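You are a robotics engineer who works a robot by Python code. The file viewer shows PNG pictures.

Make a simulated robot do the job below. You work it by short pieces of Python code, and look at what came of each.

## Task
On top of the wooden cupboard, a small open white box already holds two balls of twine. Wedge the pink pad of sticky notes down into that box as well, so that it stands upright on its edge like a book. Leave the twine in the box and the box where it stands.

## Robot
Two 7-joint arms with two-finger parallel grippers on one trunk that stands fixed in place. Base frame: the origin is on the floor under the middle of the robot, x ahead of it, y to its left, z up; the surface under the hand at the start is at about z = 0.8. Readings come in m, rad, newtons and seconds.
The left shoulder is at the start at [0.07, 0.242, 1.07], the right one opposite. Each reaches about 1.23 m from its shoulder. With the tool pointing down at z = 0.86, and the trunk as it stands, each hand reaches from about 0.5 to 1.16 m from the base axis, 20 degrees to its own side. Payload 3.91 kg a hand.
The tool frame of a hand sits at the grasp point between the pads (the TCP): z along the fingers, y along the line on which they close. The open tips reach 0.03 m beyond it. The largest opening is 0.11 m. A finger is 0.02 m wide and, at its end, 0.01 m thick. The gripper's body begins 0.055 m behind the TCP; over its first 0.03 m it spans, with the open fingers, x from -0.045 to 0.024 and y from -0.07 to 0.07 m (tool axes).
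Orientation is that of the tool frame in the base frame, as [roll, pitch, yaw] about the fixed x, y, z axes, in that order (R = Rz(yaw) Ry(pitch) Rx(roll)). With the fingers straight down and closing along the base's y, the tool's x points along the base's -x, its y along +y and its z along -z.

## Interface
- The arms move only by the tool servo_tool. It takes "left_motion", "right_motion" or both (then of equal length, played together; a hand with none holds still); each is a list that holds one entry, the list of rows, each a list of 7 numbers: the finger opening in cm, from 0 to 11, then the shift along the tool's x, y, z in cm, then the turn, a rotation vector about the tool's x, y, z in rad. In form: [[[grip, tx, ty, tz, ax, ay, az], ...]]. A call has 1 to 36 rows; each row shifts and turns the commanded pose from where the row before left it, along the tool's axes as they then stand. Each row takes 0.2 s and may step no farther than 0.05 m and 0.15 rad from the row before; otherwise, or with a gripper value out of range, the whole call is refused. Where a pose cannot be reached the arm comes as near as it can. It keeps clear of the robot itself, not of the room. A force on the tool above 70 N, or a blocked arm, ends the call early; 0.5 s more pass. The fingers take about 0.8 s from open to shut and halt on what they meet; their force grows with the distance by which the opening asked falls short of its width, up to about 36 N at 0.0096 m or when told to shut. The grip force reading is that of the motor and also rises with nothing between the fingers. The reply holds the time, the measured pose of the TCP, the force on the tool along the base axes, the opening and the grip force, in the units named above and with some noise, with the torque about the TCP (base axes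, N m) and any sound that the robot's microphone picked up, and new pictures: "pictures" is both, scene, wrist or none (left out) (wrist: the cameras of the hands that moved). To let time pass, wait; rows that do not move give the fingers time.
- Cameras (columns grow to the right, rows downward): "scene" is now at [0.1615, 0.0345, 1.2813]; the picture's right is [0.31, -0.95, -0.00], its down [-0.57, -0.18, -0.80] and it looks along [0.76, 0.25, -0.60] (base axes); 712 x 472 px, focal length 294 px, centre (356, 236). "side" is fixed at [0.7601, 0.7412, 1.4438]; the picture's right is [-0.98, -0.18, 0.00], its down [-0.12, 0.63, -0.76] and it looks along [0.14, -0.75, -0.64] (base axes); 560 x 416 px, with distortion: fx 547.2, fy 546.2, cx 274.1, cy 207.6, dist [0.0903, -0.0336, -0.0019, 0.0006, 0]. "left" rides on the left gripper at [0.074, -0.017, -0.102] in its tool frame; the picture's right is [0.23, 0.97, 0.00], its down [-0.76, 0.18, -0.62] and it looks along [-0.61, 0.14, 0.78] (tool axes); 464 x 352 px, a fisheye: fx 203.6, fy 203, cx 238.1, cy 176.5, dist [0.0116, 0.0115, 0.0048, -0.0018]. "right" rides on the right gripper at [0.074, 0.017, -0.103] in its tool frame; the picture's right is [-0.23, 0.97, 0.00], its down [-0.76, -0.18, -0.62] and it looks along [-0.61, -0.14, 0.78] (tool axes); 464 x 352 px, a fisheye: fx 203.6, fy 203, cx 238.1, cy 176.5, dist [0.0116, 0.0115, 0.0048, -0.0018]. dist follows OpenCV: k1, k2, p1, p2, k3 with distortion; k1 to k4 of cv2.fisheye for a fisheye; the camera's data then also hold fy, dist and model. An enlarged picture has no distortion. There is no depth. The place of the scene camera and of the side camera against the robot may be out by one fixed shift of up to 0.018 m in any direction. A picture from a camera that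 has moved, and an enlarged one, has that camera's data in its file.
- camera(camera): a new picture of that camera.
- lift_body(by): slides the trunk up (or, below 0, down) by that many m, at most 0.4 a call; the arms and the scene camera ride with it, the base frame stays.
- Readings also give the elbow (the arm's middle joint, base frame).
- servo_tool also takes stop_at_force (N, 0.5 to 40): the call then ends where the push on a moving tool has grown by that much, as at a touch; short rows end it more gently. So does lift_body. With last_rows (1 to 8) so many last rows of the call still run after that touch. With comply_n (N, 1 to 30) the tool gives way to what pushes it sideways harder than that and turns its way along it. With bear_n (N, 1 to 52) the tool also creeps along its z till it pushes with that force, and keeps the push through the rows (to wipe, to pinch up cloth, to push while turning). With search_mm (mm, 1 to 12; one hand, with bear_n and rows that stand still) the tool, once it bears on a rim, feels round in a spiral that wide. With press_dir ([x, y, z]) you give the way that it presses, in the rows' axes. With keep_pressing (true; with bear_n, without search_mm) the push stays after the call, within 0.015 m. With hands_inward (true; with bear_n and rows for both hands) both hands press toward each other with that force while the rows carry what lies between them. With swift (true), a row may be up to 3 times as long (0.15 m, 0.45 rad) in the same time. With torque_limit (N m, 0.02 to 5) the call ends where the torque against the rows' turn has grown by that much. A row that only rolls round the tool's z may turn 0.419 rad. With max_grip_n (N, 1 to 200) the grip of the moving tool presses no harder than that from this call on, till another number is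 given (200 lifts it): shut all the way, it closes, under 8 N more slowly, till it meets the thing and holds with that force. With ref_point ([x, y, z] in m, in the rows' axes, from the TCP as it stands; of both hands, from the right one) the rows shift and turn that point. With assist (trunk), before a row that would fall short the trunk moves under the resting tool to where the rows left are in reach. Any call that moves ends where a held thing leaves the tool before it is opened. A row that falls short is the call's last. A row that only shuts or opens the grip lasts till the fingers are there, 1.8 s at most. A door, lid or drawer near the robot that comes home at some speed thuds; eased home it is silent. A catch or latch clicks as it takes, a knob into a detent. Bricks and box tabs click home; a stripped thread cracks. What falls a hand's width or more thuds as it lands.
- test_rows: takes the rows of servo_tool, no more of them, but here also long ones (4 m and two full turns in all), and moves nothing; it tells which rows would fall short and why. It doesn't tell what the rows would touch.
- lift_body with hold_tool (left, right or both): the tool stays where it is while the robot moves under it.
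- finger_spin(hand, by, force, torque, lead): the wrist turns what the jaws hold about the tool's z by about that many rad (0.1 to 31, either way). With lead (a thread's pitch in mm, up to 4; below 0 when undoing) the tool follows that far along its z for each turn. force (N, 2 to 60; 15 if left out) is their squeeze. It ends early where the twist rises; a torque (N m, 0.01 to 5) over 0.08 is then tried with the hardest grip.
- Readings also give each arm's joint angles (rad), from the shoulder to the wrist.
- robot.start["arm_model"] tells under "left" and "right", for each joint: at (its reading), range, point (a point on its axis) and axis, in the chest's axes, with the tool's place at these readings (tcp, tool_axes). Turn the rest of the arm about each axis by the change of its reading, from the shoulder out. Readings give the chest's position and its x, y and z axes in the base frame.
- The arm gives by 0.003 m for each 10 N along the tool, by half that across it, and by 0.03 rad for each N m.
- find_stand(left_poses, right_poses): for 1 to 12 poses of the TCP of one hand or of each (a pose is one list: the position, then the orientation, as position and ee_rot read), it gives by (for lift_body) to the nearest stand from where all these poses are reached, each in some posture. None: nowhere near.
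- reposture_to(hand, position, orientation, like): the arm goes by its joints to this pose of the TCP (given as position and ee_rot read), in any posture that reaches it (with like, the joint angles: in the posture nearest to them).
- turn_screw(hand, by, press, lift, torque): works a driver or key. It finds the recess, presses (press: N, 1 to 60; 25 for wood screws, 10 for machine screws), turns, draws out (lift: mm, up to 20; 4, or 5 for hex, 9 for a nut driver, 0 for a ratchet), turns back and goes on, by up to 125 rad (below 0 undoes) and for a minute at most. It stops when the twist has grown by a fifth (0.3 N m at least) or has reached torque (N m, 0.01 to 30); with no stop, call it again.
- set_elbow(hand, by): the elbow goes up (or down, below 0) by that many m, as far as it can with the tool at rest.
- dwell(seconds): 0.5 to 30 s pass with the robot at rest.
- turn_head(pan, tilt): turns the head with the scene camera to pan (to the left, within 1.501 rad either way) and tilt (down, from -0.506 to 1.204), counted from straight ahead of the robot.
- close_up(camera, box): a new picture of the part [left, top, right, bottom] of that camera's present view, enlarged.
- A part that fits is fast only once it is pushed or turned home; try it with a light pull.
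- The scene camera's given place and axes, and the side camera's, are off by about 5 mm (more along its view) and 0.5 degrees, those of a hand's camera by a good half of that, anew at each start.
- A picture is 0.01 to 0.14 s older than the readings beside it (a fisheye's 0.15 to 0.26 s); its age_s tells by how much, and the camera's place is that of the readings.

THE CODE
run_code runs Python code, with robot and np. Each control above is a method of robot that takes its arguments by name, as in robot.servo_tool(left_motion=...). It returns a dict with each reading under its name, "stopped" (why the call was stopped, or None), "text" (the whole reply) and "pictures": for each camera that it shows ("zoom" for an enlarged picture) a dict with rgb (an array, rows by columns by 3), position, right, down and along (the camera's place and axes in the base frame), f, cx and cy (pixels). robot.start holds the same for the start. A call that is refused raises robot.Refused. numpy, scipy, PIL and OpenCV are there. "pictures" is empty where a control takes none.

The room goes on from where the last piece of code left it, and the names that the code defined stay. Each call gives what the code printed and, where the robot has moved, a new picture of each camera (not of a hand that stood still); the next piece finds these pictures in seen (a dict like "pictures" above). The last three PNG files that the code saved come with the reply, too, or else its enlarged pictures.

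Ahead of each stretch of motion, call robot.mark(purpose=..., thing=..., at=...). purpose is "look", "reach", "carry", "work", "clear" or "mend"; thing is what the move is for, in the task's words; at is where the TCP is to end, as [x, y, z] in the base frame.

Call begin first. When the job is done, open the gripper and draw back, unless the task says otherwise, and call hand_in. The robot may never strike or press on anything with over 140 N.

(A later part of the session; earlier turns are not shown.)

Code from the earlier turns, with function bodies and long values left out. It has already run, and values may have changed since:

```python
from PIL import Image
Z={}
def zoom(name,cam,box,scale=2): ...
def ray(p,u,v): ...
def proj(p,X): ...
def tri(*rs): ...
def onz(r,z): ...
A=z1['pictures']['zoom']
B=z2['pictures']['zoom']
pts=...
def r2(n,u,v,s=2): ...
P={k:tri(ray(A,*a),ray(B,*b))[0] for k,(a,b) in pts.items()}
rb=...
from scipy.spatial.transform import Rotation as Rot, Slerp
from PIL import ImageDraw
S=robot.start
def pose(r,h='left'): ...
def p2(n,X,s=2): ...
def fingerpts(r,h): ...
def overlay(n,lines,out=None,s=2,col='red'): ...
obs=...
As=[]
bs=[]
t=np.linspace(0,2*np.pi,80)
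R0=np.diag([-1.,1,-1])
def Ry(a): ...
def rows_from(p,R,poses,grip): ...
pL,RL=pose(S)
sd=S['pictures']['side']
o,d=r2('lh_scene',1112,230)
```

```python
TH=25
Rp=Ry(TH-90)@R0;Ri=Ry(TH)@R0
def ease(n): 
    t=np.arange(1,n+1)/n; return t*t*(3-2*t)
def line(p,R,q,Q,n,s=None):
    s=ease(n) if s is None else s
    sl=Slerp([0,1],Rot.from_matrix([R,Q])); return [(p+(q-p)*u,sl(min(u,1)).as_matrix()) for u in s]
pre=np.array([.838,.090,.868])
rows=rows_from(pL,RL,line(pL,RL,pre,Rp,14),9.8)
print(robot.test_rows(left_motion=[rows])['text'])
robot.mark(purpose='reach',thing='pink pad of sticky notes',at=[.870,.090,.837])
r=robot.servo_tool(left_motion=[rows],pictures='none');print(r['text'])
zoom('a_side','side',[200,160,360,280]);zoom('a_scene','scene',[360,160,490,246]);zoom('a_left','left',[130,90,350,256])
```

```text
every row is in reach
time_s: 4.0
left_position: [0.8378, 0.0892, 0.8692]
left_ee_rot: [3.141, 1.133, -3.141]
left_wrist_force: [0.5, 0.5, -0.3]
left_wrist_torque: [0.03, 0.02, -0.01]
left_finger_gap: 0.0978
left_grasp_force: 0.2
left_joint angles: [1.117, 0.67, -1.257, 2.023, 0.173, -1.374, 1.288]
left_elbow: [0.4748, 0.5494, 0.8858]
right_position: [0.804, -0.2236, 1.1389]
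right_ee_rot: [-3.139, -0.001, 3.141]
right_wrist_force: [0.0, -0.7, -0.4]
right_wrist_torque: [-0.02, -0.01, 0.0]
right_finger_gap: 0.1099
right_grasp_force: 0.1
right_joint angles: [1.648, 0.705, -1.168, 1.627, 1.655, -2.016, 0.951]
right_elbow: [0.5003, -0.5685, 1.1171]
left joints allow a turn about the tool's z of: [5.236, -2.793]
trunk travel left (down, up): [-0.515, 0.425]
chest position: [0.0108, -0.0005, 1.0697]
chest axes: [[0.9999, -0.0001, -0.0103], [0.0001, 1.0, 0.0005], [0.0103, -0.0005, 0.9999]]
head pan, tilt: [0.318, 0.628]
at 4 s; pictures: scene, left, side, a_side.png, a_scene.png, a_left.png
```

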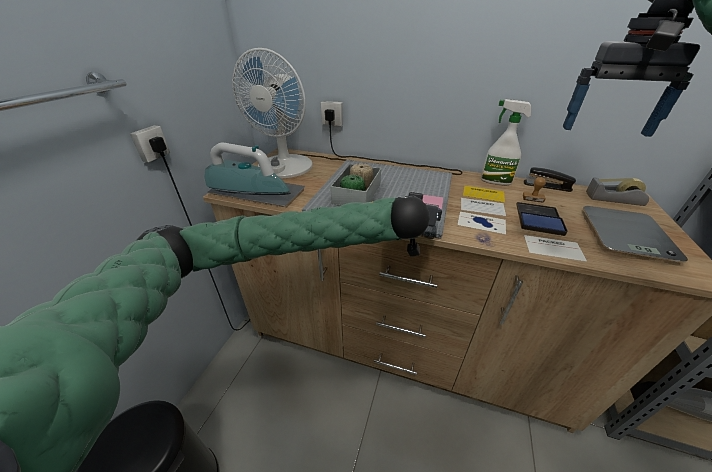

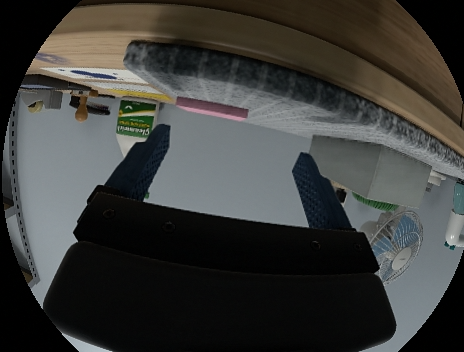

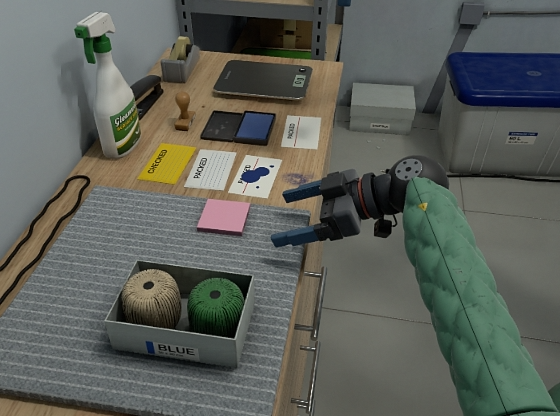

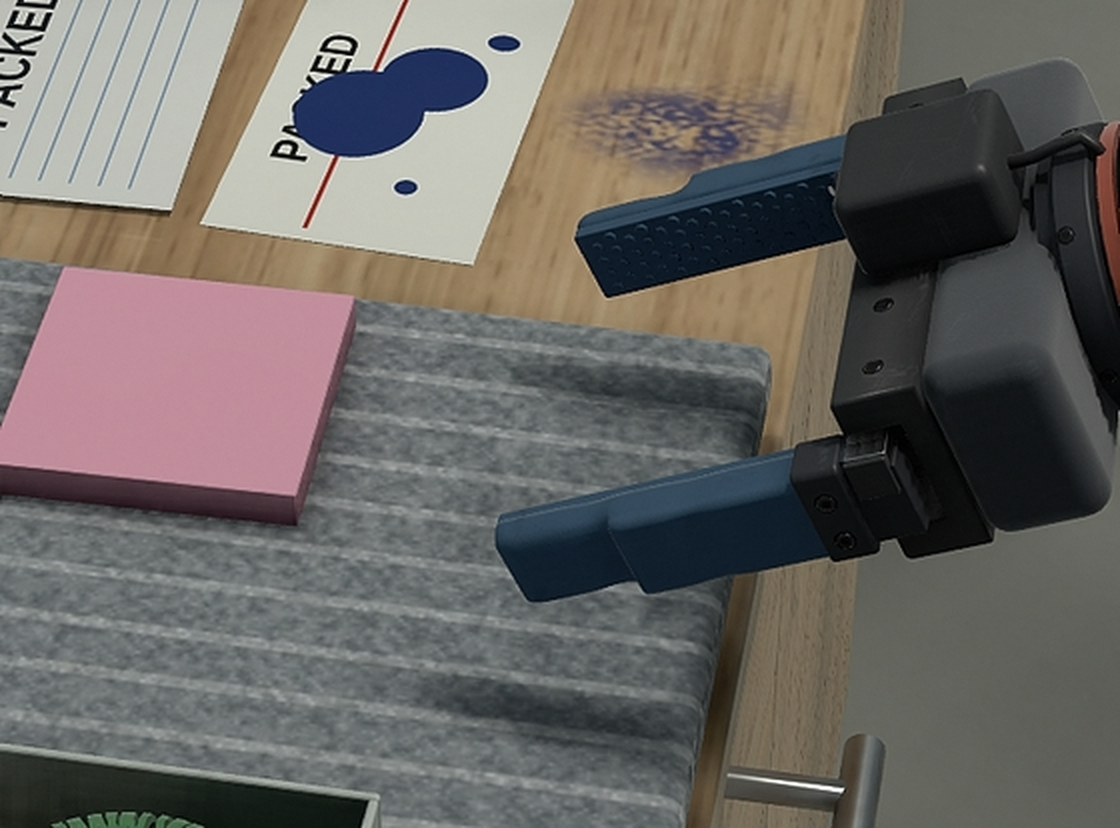

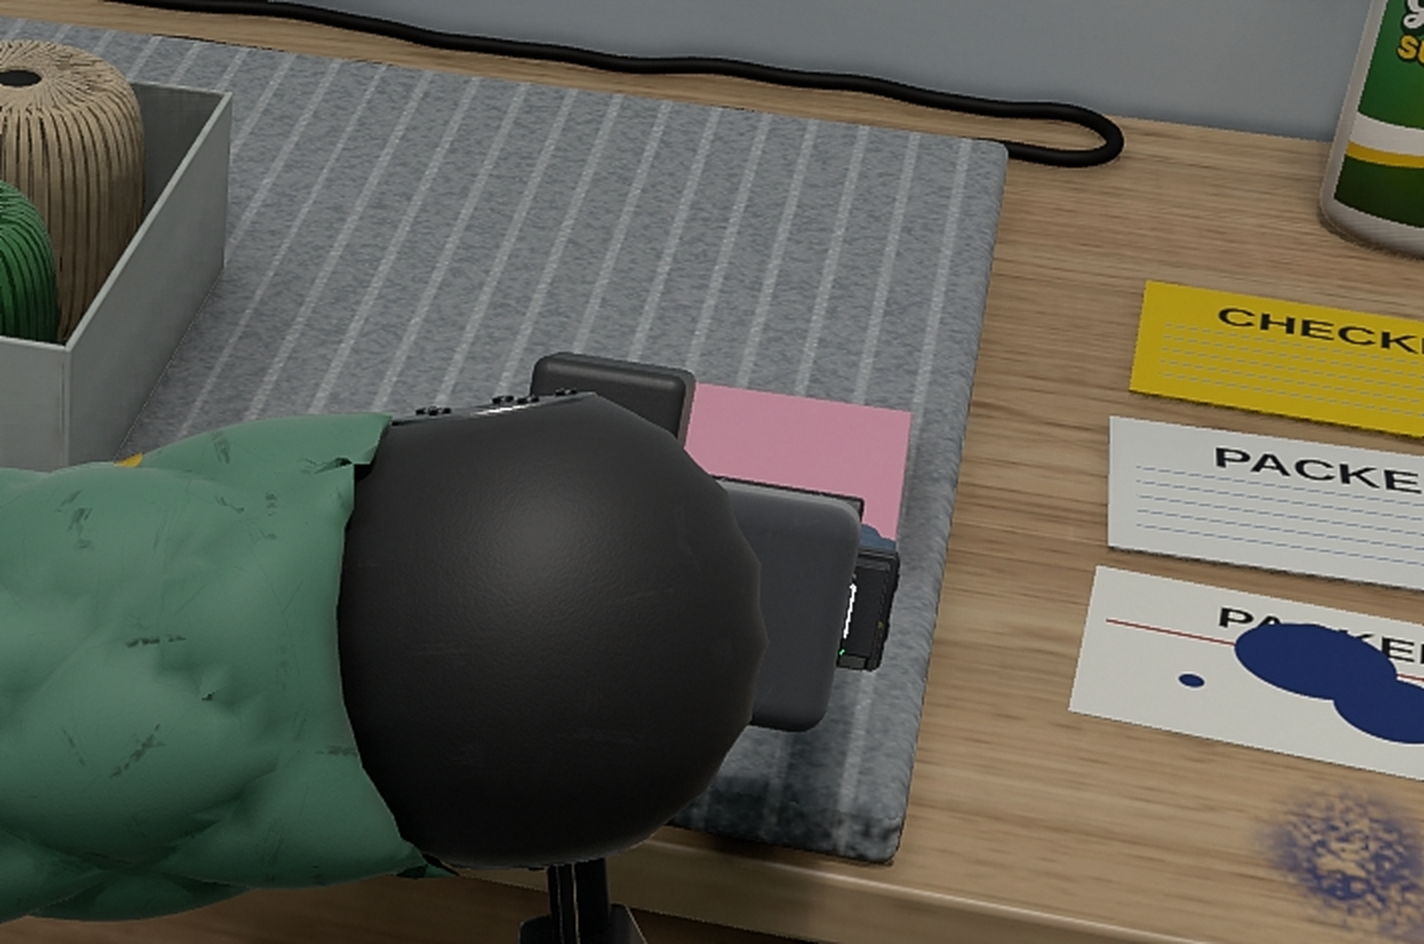

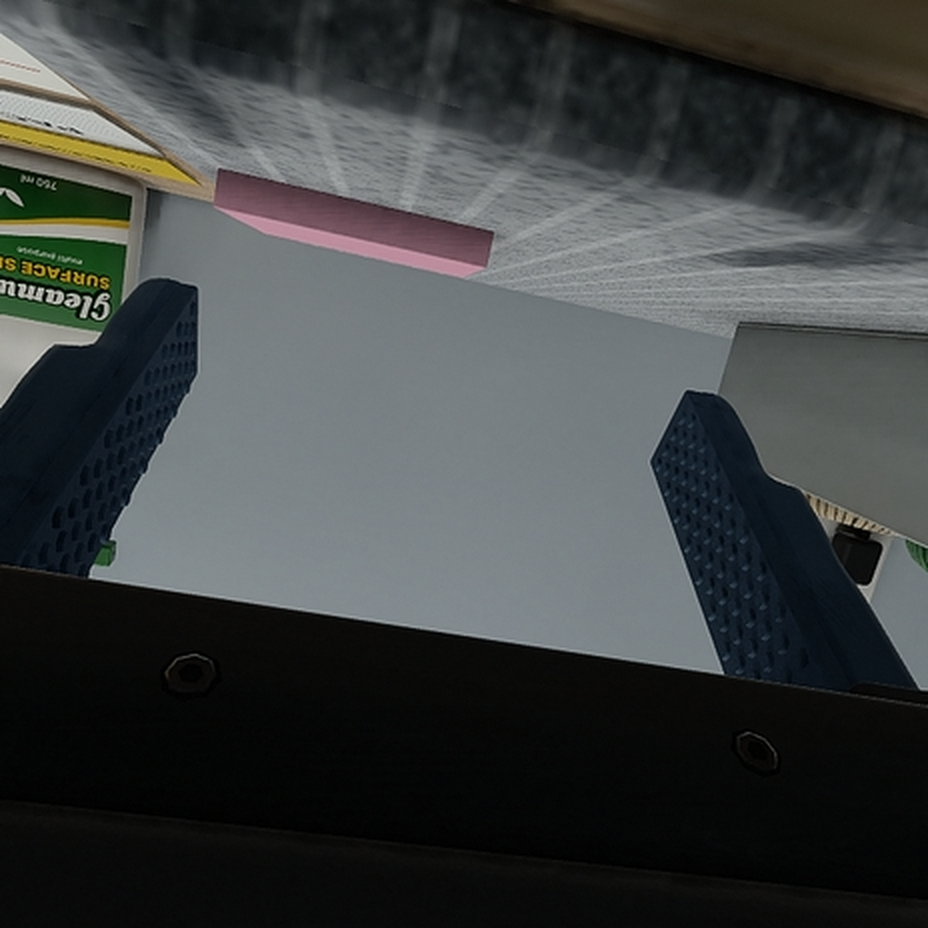

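```python
zoom('spad2','side',[178,180,271,250]);zoom('sbox2','side',[100,250,260,370])
p,R=pose(r);g=r['left_finger_gap']/2
tips={'R lo':p+R@[.01,-g,.03],'R hi':p+R@[-.01,-g,.03],'L lo':p+R@[.01,g,.03],'L hi':p+R@[-.01,g,.03]}
for k,X in tips.items(): print(k,X,p2('a_side',X),p2('a_left',X))
for k,a,b in[('NL top',(298,497),(488,268)),('NL bot',(297,524),(494,232)),('NR top',(355,297),(214,206)),('tipR lo',(608,298),(198,287)),('tipR hi',(575,238),(198,373))]:
    print(k,*tri(r2('a_side',*a),r2('a_left',*b)),onz(r2('a_side',*a),.8347))
print(onz(r2('a_side',63,267),.8347),tri(r2('a_side',63,267),r2('a_scene',911,411)))
```

```text
R lo [0.8608 0.0403 0.8474] [[628.1669 329.4704]] [[224.8503 271.182 ]]
R hi [0.8693 0.0403 0.8655] [[595.0496 268.4108]] [[221.4744 361.2809]]
L lo [0.8607 0.1381 0.8474] [[560.4592 603.7539]] [[699.1885 373.4888]]
L hi [0.8692 0.1381 0.8656] [[523.5975 540.7775]] [[661.0984 448.6191]]
NL top [0.9311 0.0984 0.8318] [np.float64(0.000617270733441979), np.float64(0.0006172707334420672)] [0.9305 0.1006 0.8347]
NL bot [0.9319 0.0978 0.8219] [np.float64(0.0009300533694381963), np.float64(0.0009300533694381373)] [0.9287 0.1098 0.8347]
NR top [0.9341 0.0202 0.831 ] [np.float64(0.0003223069420323103), np.float64(0.00032230694203223484)] [0.933  0.0251 0.8347]
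tipR lo [0.8668 0.0343 0.8516] [np.float64(8.330662954260398e-05), np.float64(8.330662954253998e-05)] [0.8699 0.014  0.8347]
tipR hi [0.8752 0.0347 0.8697] [np.float64(1.0582990182592823e-05), np.float64(1.058299018264152e-05)] [ 0.8822 -0.0085  0.8347]
[1.0091 0.0267 0.8347] (array([1.0085, 0.0277, 0.8345]), [np.float64(0.0008393414019100369), np.float64(0.0008393414019097451)])
at 4 s; pictures: spad2.png, sbox2.png
```

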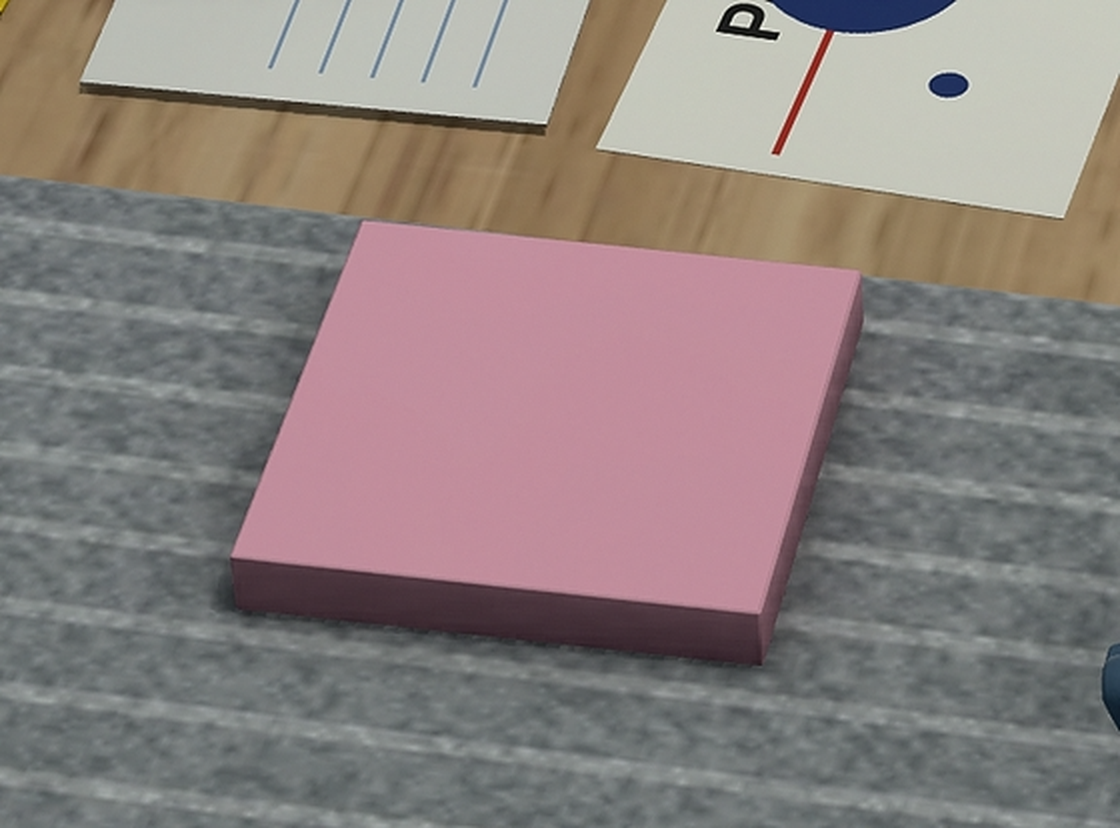

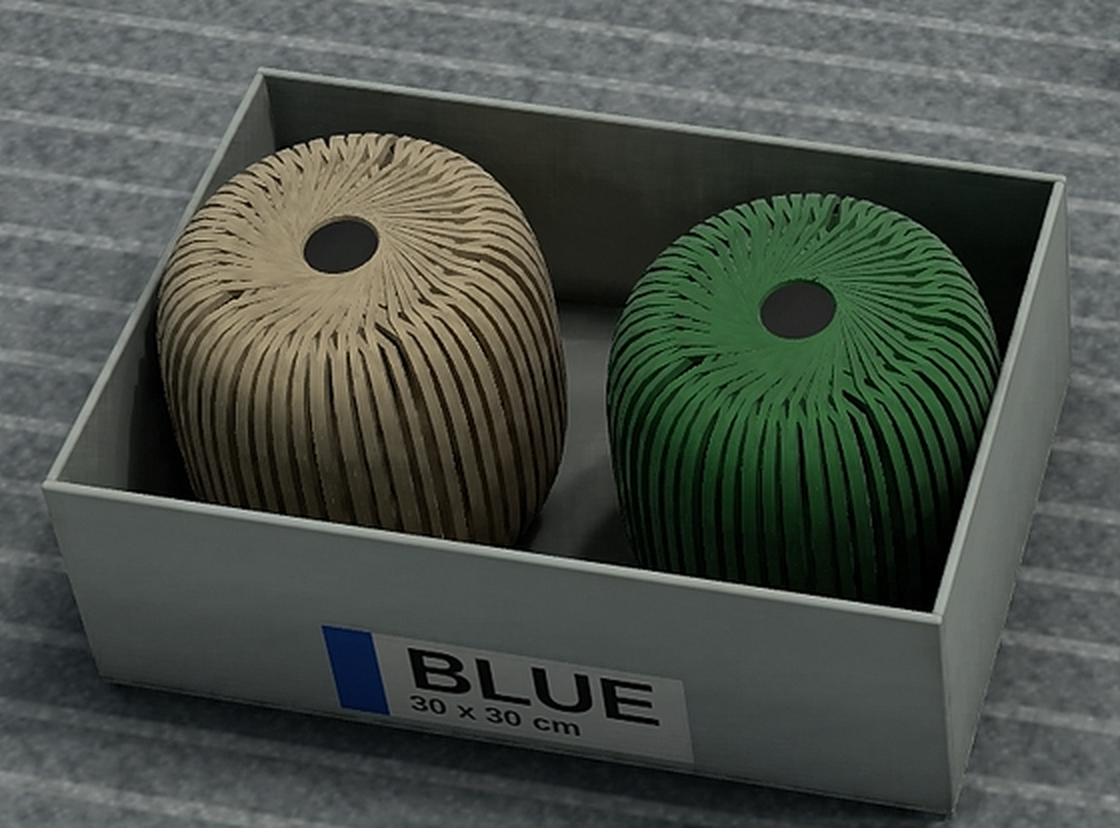

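```python
from scipy.optimize import least_squares
def Rz(a): return Rot.from_euler('z',a,degrees=True).as_matrix()
def adj(c,dt,dr):
    c=dict(c);Q=Rot.from_rotvec(dr).as_matrix();c['position']=c['position']+dt
    for k in('right','down','along'): c[k]=Q@c[k]
    return c
def padc(x):
    c=x[:3];Q=Rz(x[3]);w=x[4]/2
    return {a+b+l:c+Q@np.array([sx*w,sy*w,-x[5]*(l=='b')]) for a,sx in(('N',-1),('F',1)) for b,sy in(('L',1),('R',-1)) for l in'tb'}
oL=[('R lo',(198,286)),('R hi',(198,373)),('L lo',(687,390)),('L hi',(650,461)),('NLt',(488,268)),('NLb',(494,232)),('NRt',(214,206)),('NRb',(218,168)),('FRt',(268,234)),('FLt',(466,278))]
oS=[('a_side','R lo',(608,298)),('a_side','R hi',(575,238)),('a_side','L hi',(501,514)),('spad2','FRt',(363,221)),('spad2','NRt',(861,271)),('spad2','NLt',(760,613)),('spad2','FLt',(231,557)),('spad2','NLb',(761,665)),('spad2','FLb',(236,609))]
def res(x):
    pts_={**tips,**padc(x[:6])};e=[]
    cl=adj(Z['a_left'],R@x[6:9],R@x[9:12])
    for k,uv in oL: e+=list(((proj(cl,pts_[k])[0]+.5)*2-.5-uv)/1.5)
    for n,k,uv in oS: e+=list(((proj(adj(Z[n],x[12:15],x[15:18]),pts_[k])[0]+.5)*2-.5-uv)/1.5)
    e+=list(x[6:9]/.003)+list(x[9:12]/.005)+list(x[12:15]/.012)+list(x[15:18]/.005)+[(x[4]-.076)/.0005]
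    return np.array(e)
x0=np.r_[.967,.063,.825,1.5,.076,.01,np.zeros(12)]
sol=least_squares(res,x0,x_scale=.001);X=sol.x;print(X[:6],X[6:12],X[12:]);print(np.round(sol.fun,1))
print('sd',np.sqrt(np.diag(np.linalg.inv(sol.jac.T@sol.jac)))[:6])
cs=adj(Z['sbox2'],X[12:15],X[15:18]);mat=X[2]-X[5]
for k,uv,h in[('FL',(44,484),.06),('FR',(260,68),.06),('NR',(1065,176),.06),('NL',(941,622),.06),('g',(798,309),.0745),('b',(341,244),.0745)]:
    print(k,onz(ray(cs,uv[0]/2-.25,uv[1]/2-.25),mat+h))
```

```text
[0.9641 0.0645 0.828  1.3914 0.0752 0.0096] [0.0007 0.0038 0.0044 0.0007 0.0055 0.0017] [-0.0049 -0.0046 -0.0111  0.0012 -0.0026 -0.0015]
[ 0.5 -0.9 -0.4  2.  -0.5 -1.7 -0.9  1.7  0.2 -0.6  1.2 -0.3  0.5 -0.1  1.1 -0.  -1.4 -0.3 -0.4 -0.2  0.3  2.1 -0.4  0.8 -0.  -0.9 -0.4 -0.2  0.1 -1.  -0.4
  0.1 -0.5  0.6  0.8 -0.5  0.4 -0.1  0.2  1.3  1.5  0.1  1.1  0.3 -0.4 -0.4 -0.9  0.2 -0.5 -0.3 -1.6]
sd [0.0005 0.0004 0.0003 0.1991 0.0003 0.0002]
FL [1.0436 0.3438 0.8784]
FR [1.0435 0.2361 0.8784]
NR [0.8755 0.2365 0.8784]
NL [0.8752 0.3446 0.8784]
g [0.9144 0.2911 0.8929]
b [1.0038 0.2907 0.8929]
at 4 s; pictures: none, as the robot has not moved
```

```python
CAL=X.copy()
TH=32
Rp=Rz(1.4)@Ry(TH-90)@R0;Ri=Ry(TH)@R0
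corner=np.array([X[0],X[1],mat+.0012])+Rz(1.4)@np.array([-.0378+.010,0,0])
G=corner-Rp@np.array([.01,0,.03]);print(G,'cam',G+Rp@np.array([.074,-.017,-.102]))
p,R=pose(r)
n=7;s=ease(n);path=line(p,R,G,Rp,n)
# sideways shift is finished early, height last
sy=np.minimum(1,np.arange(1,n+1)/5);sy=sy*sy*(3-2*sy)
path=[(np.array([q[0],p[1]+(G[1]-p[1])*a,p[2]+(G[2]-p[2])*b**1.3]),Q) for (q,Q),a,b in zip(path,sy,s)]
rows=rows_from(p,R,path,9.8)
print(robot.test_rows(left_motion=[rows_from(p,R,path+[(np.array([.92,.1,.95]),Ry(TH-60)@R0),(np.array([.98,.291,1.0]),Ri),(np.array([.98,.291,.905]),Ri)],9.8)])['text'])
robot.mark(purpose='reach',thing='pink pad of sticky notes',at=G.tolist())
r=robot.servo_tool(left_motion=[rows],pictures='none');print(r['text'])
zoom('b_side','side',[185,165,305,255]);zoom('b_left','left',[130,90,350,256])
```

```text
[0.9162 0.0634 0.844 ] cam [0.7909 0.0433 0.8353]
every row is in reach
time_s: 5.8
left_position: [0.9143, 0.0623, 0.8448]
left_ee_rot: [-3.142, 1.018, -3.118]
left_wrist_force: [0.4, -0.3, 0.7]
left_wrist_torque: [0.01, 0.01, 0.02]
left_finger_gap: 0.0978
left_grasp_force: 0.1
left_joint angles: [1.15, 0.557, -1.251, 1.794, 0.29, -1.323, 1.223]
left_elbow: [0.5114, 0.5004, 0.888]
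right_position: [0.8049, -0.2255, 1.1385]
right_ee_rot: [-3.14, -0.001, 3.141]
right_wrist_force: [0.1, -0.6, 0.7]
right_wrist_torque: [0.0, -0.01, 0.0]
right_finger_gap: 0.1099
right_grasp_force: 0.1
right_joint angles: [1.648, 0.707, -1.168, 1.628, 1.655, -2.016, 0.951]
right_elbow: [0.5021, -0.5686, 1.1176]
left joints allow a turn about the tool's z of: [5.236, -2.793]
trunk travel left (down, up): [-0.515, 0.425]
chest position: [0.0113, -0.0009, 1.0702]
chest axes: [[0.9999, 0.0, -0.0107], [0.0, 1.0, 0.0009], [0.0107, -0.0009, 0.9999]]
head pan, tilt: [0.318, 0.628]
at 6 s; pictures: scene, left, side, b_side.png, b_left.png
```

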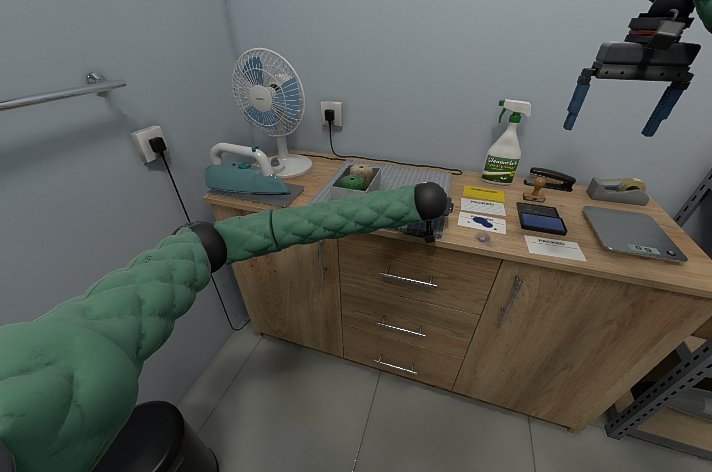

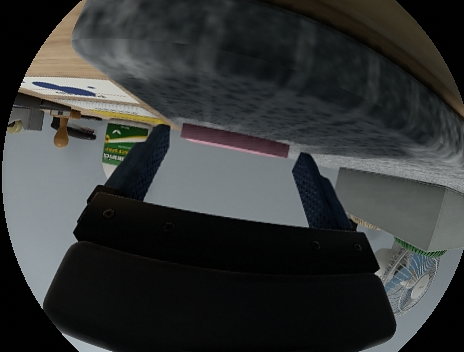

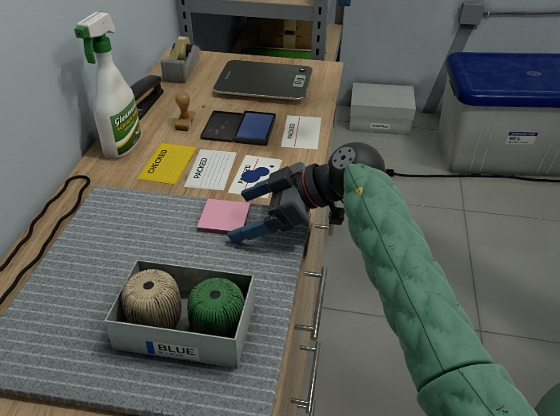

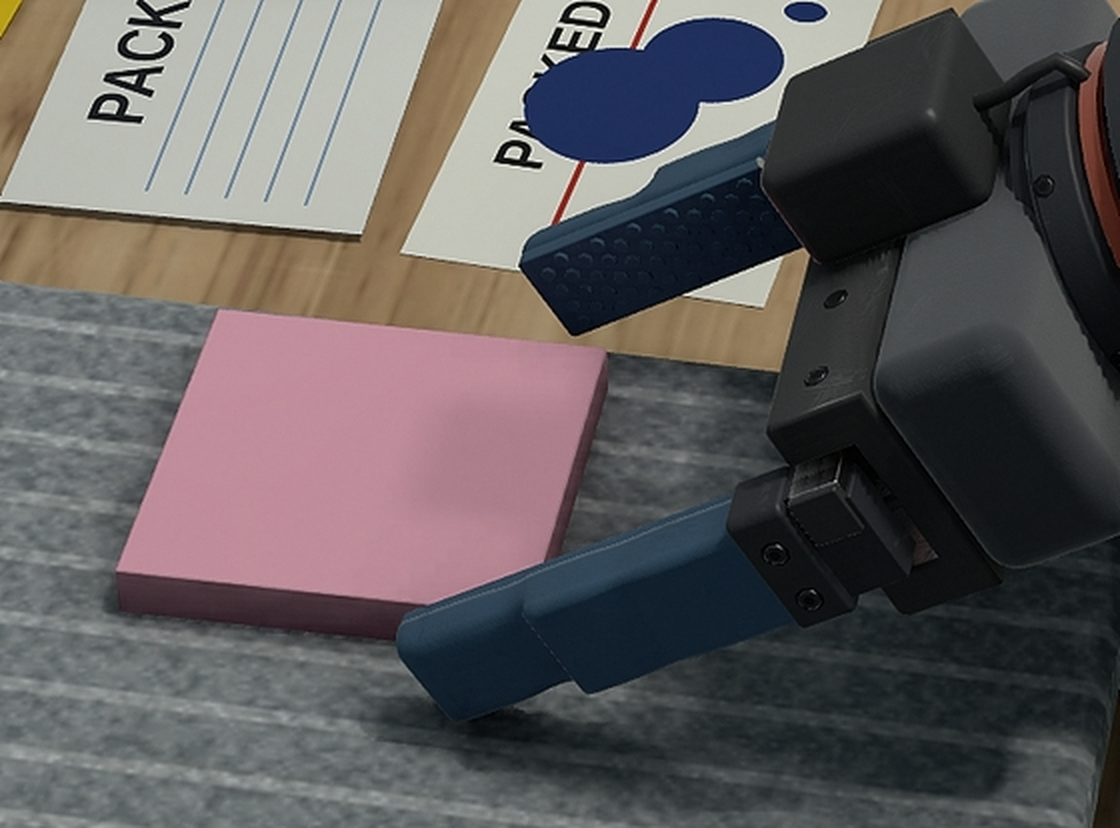

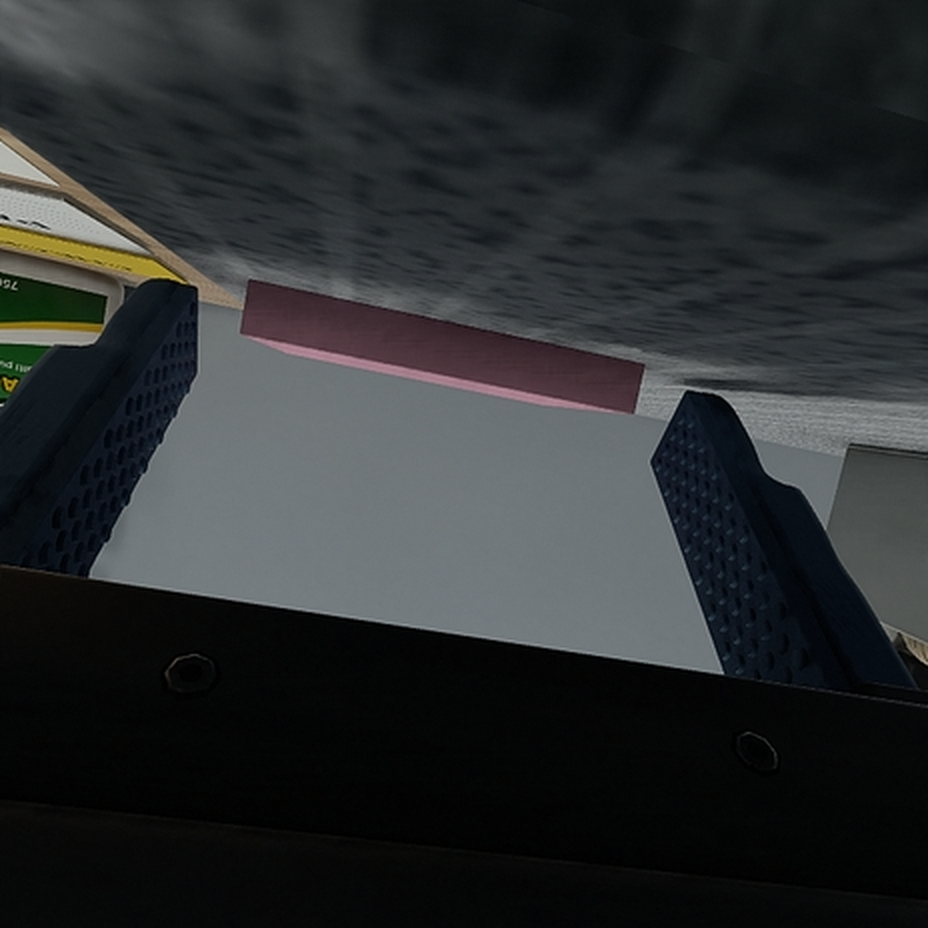

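```python
p,R=pose(r)
G2=p+np.array([.0018,.001,-.0018])
robot.mark(purpose='reach',thing='pink pad of sticky notes',at=G2.tolist())
rows=rows_from(p,R,[(G2,R),(G2,R),(G2,R)],[8.6,6.0,6.0])
r=robot.servo_tool(left_motion=[rows],max_grip_n=30,pictures='none');print(r['text'])
rG=r
zoom('c_side','side',[185,165,305,255]);zoom('c_left','left',[130,90,350,256])
```

```text
time_s: 7.0
left_position: [0.9174, 0.0641, 0.8431]
left_ee_rot: [3.136, 1.012, -3.126]
left_wrist_force: [0.0, -0.4, -0.7]
left_mean force: [0.18, -0.29, 0.15]
left_wrist_torque: [-0.01, 0.02, 0.0]
left_finger_gap: 0.0749
left_grasp_force: 28.0
left_joint angles: [1.15, 0.557, -1.251, 1.789, 0.293, -1.321, 1.218]
left_elbow: [0.5084, 0.5011, 0.8861]
right_position: [0.8051, -0.2254, 1.1384]
right_ee_rot: [-3.14, -0.001, 3.141]
right_wrist_force: [0.1, 0.4, 0.0]
right_mean force: [0.26, -0.11, 0.23]
right_wrist_torque: [0.01, -0.01, -0.01]
right_finger_gap: 0.1099
right_grasp_force: 0.1
right_joint angles: [1.648, 0.707, -1.168, 1.628, 1.655, -2.016, 0.951]
right_elbow: [0.5021, -0.5686, 1.1176]
left joints allow a turn about the tool's z of: [5.236, -2.793]
trunk travel left (down, up): [-0.515, 0.425]
chest position: [0.0114, -0.0012, 1.0709]
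chest axes: [[0.9999, 0.0, -0.0108], [0.0, 1.0, 0.0009], [0.0108, -0.0009, 0.9999]]
head pan, tilt: [0.318, 0.628]
at 7 s; pictures: scene, left, side, c_side.png, c_left.png
```

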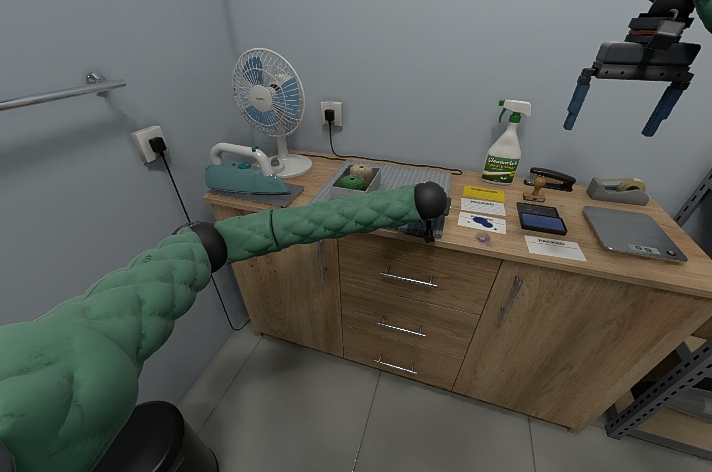

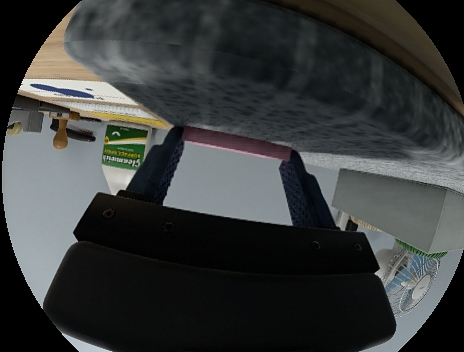

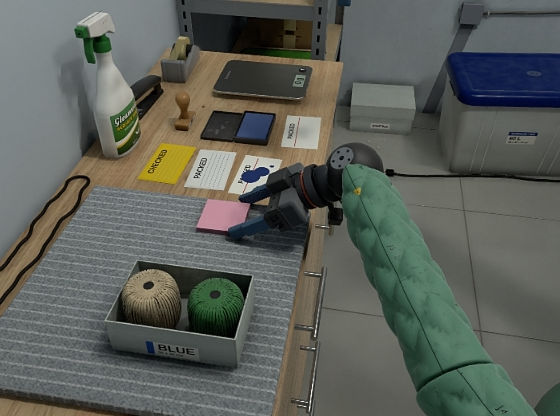

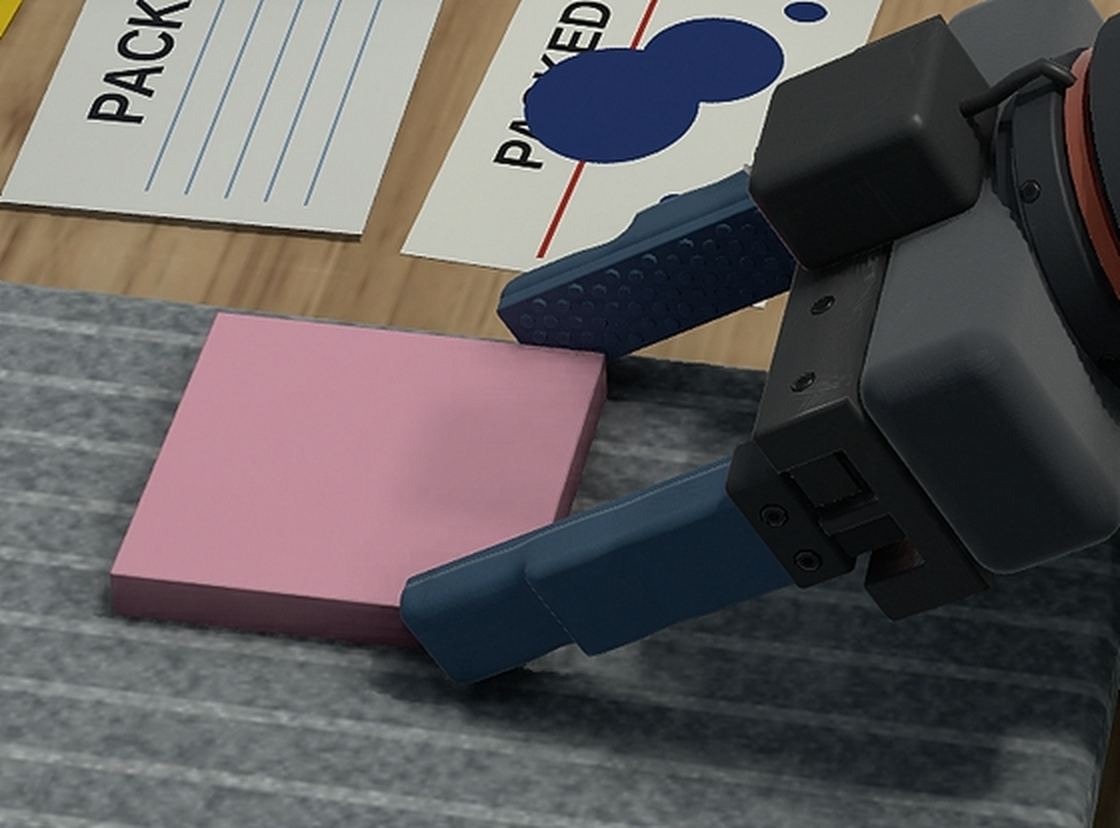

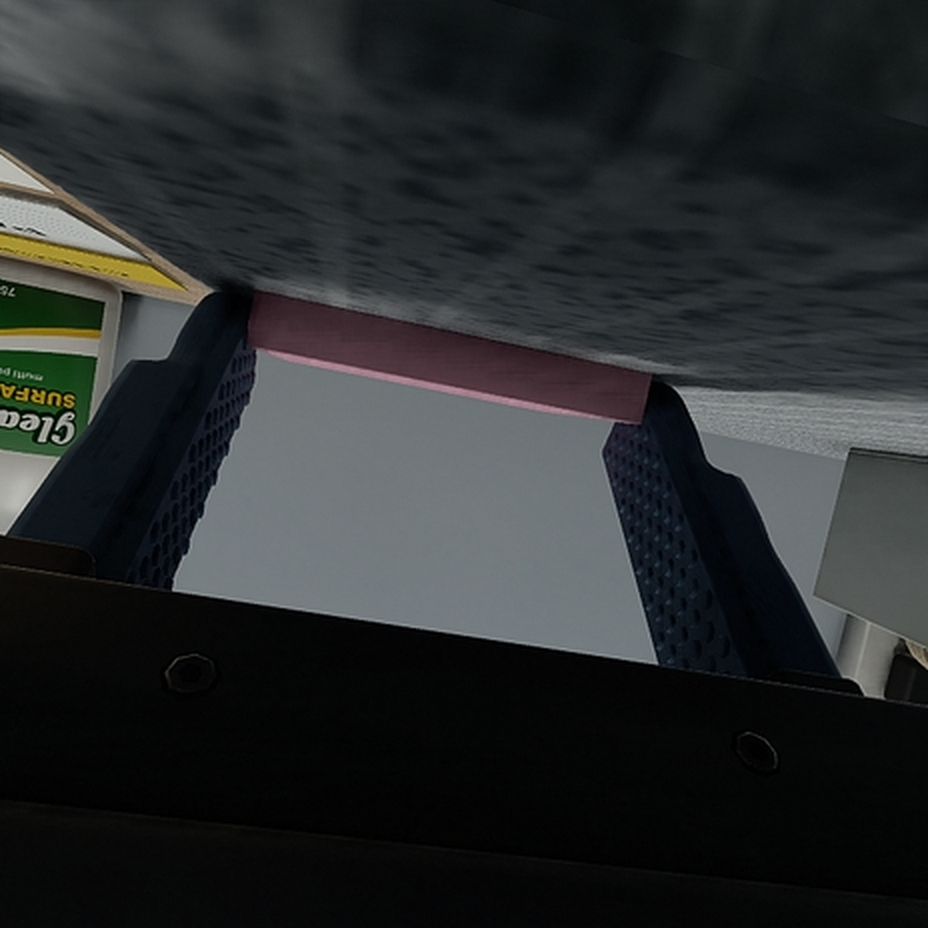

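```python
p,R=pose(r)
Qpad=Rz(1.2)                                    # pad axes: x from gripped edge to free edge, z = face normal
top=np.array([CAL[0]+.0003,CAL[1]+.0005,mat+.0048])+Qpad@np.array([-.0378,0,0])
t_top=R.T@(top-p);t_Q=R.T@Qpad
Qup=Ry(90);Ri=Qup@t_Q.T
gap=np.array([.9592,.2906]);T1=np.array([*gap,.986])
n=17;t=np.arange(1,n+1)/n
def sm(u): u=np.clip(u,0,1);return u*u*(3-2*u)
sl=Slerp([0,1],Rot.from_matrix([R,Ri]));path=[]
for u in t:
    Q=sl(sm(u)).as_matrix();a=sm((u-.15)/.85);b=sm(u/.62)
    T=top+(T1-top)*np.array([a,a,b]);path.append((T-Q@t_top,Q))
    print(np.round(T,3),'free edge',np.round(T+Q@t_Q@[.076,0,-.005],3))
rows=rows_from(p,R,path,6.0)
tr=robot.test_rows(left_motion=[rows+rows_from(*path[-1],[(path[-1][0]-[0,0,.09],Ri)],6.0)])['text'];print(tr)
if 'every row' in tr:
    robot.mark(purpose='carry',thing='pink pad of sticky notes',at=path[-1][0].tolist())
    r=robot.servo_tool(left_motion=[rows],pictures='none');print(r['text'],path[-1][0])
    zoom('d_side','side',[70,160,340,370]);zoom('d_scene','scene',[300,120,430,206]);zoom('d_left','left',[150,70,326,202])
```

```text
[0.927 0.064 0.827] free edge [1.002 0.066 0.821]
[0.927 0.064 0.839] free edge [1.002 0.066 0.829]
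[0.927 0.065 0.855] free edge [1.001 0.066 0.84 ]
[0.928 0.071 0.876] free edge [1.001 0.072 0.854]
[0.929 0.082 0.898] free edge [0.999 0.083 0.869]
[0.931 0.097 0.921] free edge [0.998 0.098 0.884]
[0.934 0.115 0.943] free edge [0.995 0.116 0.897]
[0.937 0.137 0.962] free edge [0.991 0.137 0.909]
[0.94  0.159 0.977] free edge [0.986 0.16  0.916]
[0.944 0.183 0.985] free edge [0.981 0.183 0.918]
[0.947 0.206 0.986] free edge [0.975 0.206 0.915]
[0.95  0.228 0.986] free edge [0.97  0.228 0.912]
[0.953 0.248 0.986] free edge [0.965 0.248 0.911]
[0.956 0.265 0.986] free edge [0.96  0.265 0.91 ]
[0.957 0.279 0.986] free edge [0.957 0.279 0.91 ]
[0.959 0.287 0.986] free edge [0.955 0.288 0.91 ]
[0.959 0.291 0.986] free edge [0.954 0.291 0.91 ]
every row is in reach
time_s: 10.9
left_position: [0.9785, 0.2904, 0.9964]
left_ee_rot: [-3.137, -0.554, 3.141]
left_wrist_force: [0.7, 0.2, -0.5]
left_wrist_torque: [-0.01, -0.01, 0.0]
left_finger_gap: 0.0749
left_grasp_force: 28.0
left_joint angles: [1.869, 0.333, -2.192, 0.717, 2.299, -1.988, 0.288]
left_elbow: [0.575, 0.3922, 1.2052]
right_position: [0.8049, -0.2254, 1.1386]
right_ee_rot: [-3.139, -0.001, 3.141]
right_wrist_force: [-0.7, -0.7, 0.5]
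right_wrist_torque: [-0.01, 0.0, 0.01]
right_finger_gap: 0.1099
right_grasp_force: 0.0
right_joint angles: [1.649, 0.709, -1.168, 1.632, 1.656, -2.016, 0.953]
right_elbow: [0.4996, -0.5656, 1.1193]
left joints allow a turn about the tool's z of: [3.142, -2.793]
trunk travel left (down, up): [-0.515, 0.425]
chest position: [0.013, -0.0004, 1.0693]
chest axes: [[0.9999, 0.0003, -0.0119], [-0.0003, 1.0, 0.0008], [0.0119, -0.0008, 0.9999]]
head pan, tilt: [0.318, 0.628] [0.9791 0.2907 0.9952]
at 11 s; pictures: scene, left, side, d_side.png, d_scene.png, d_left.png
```

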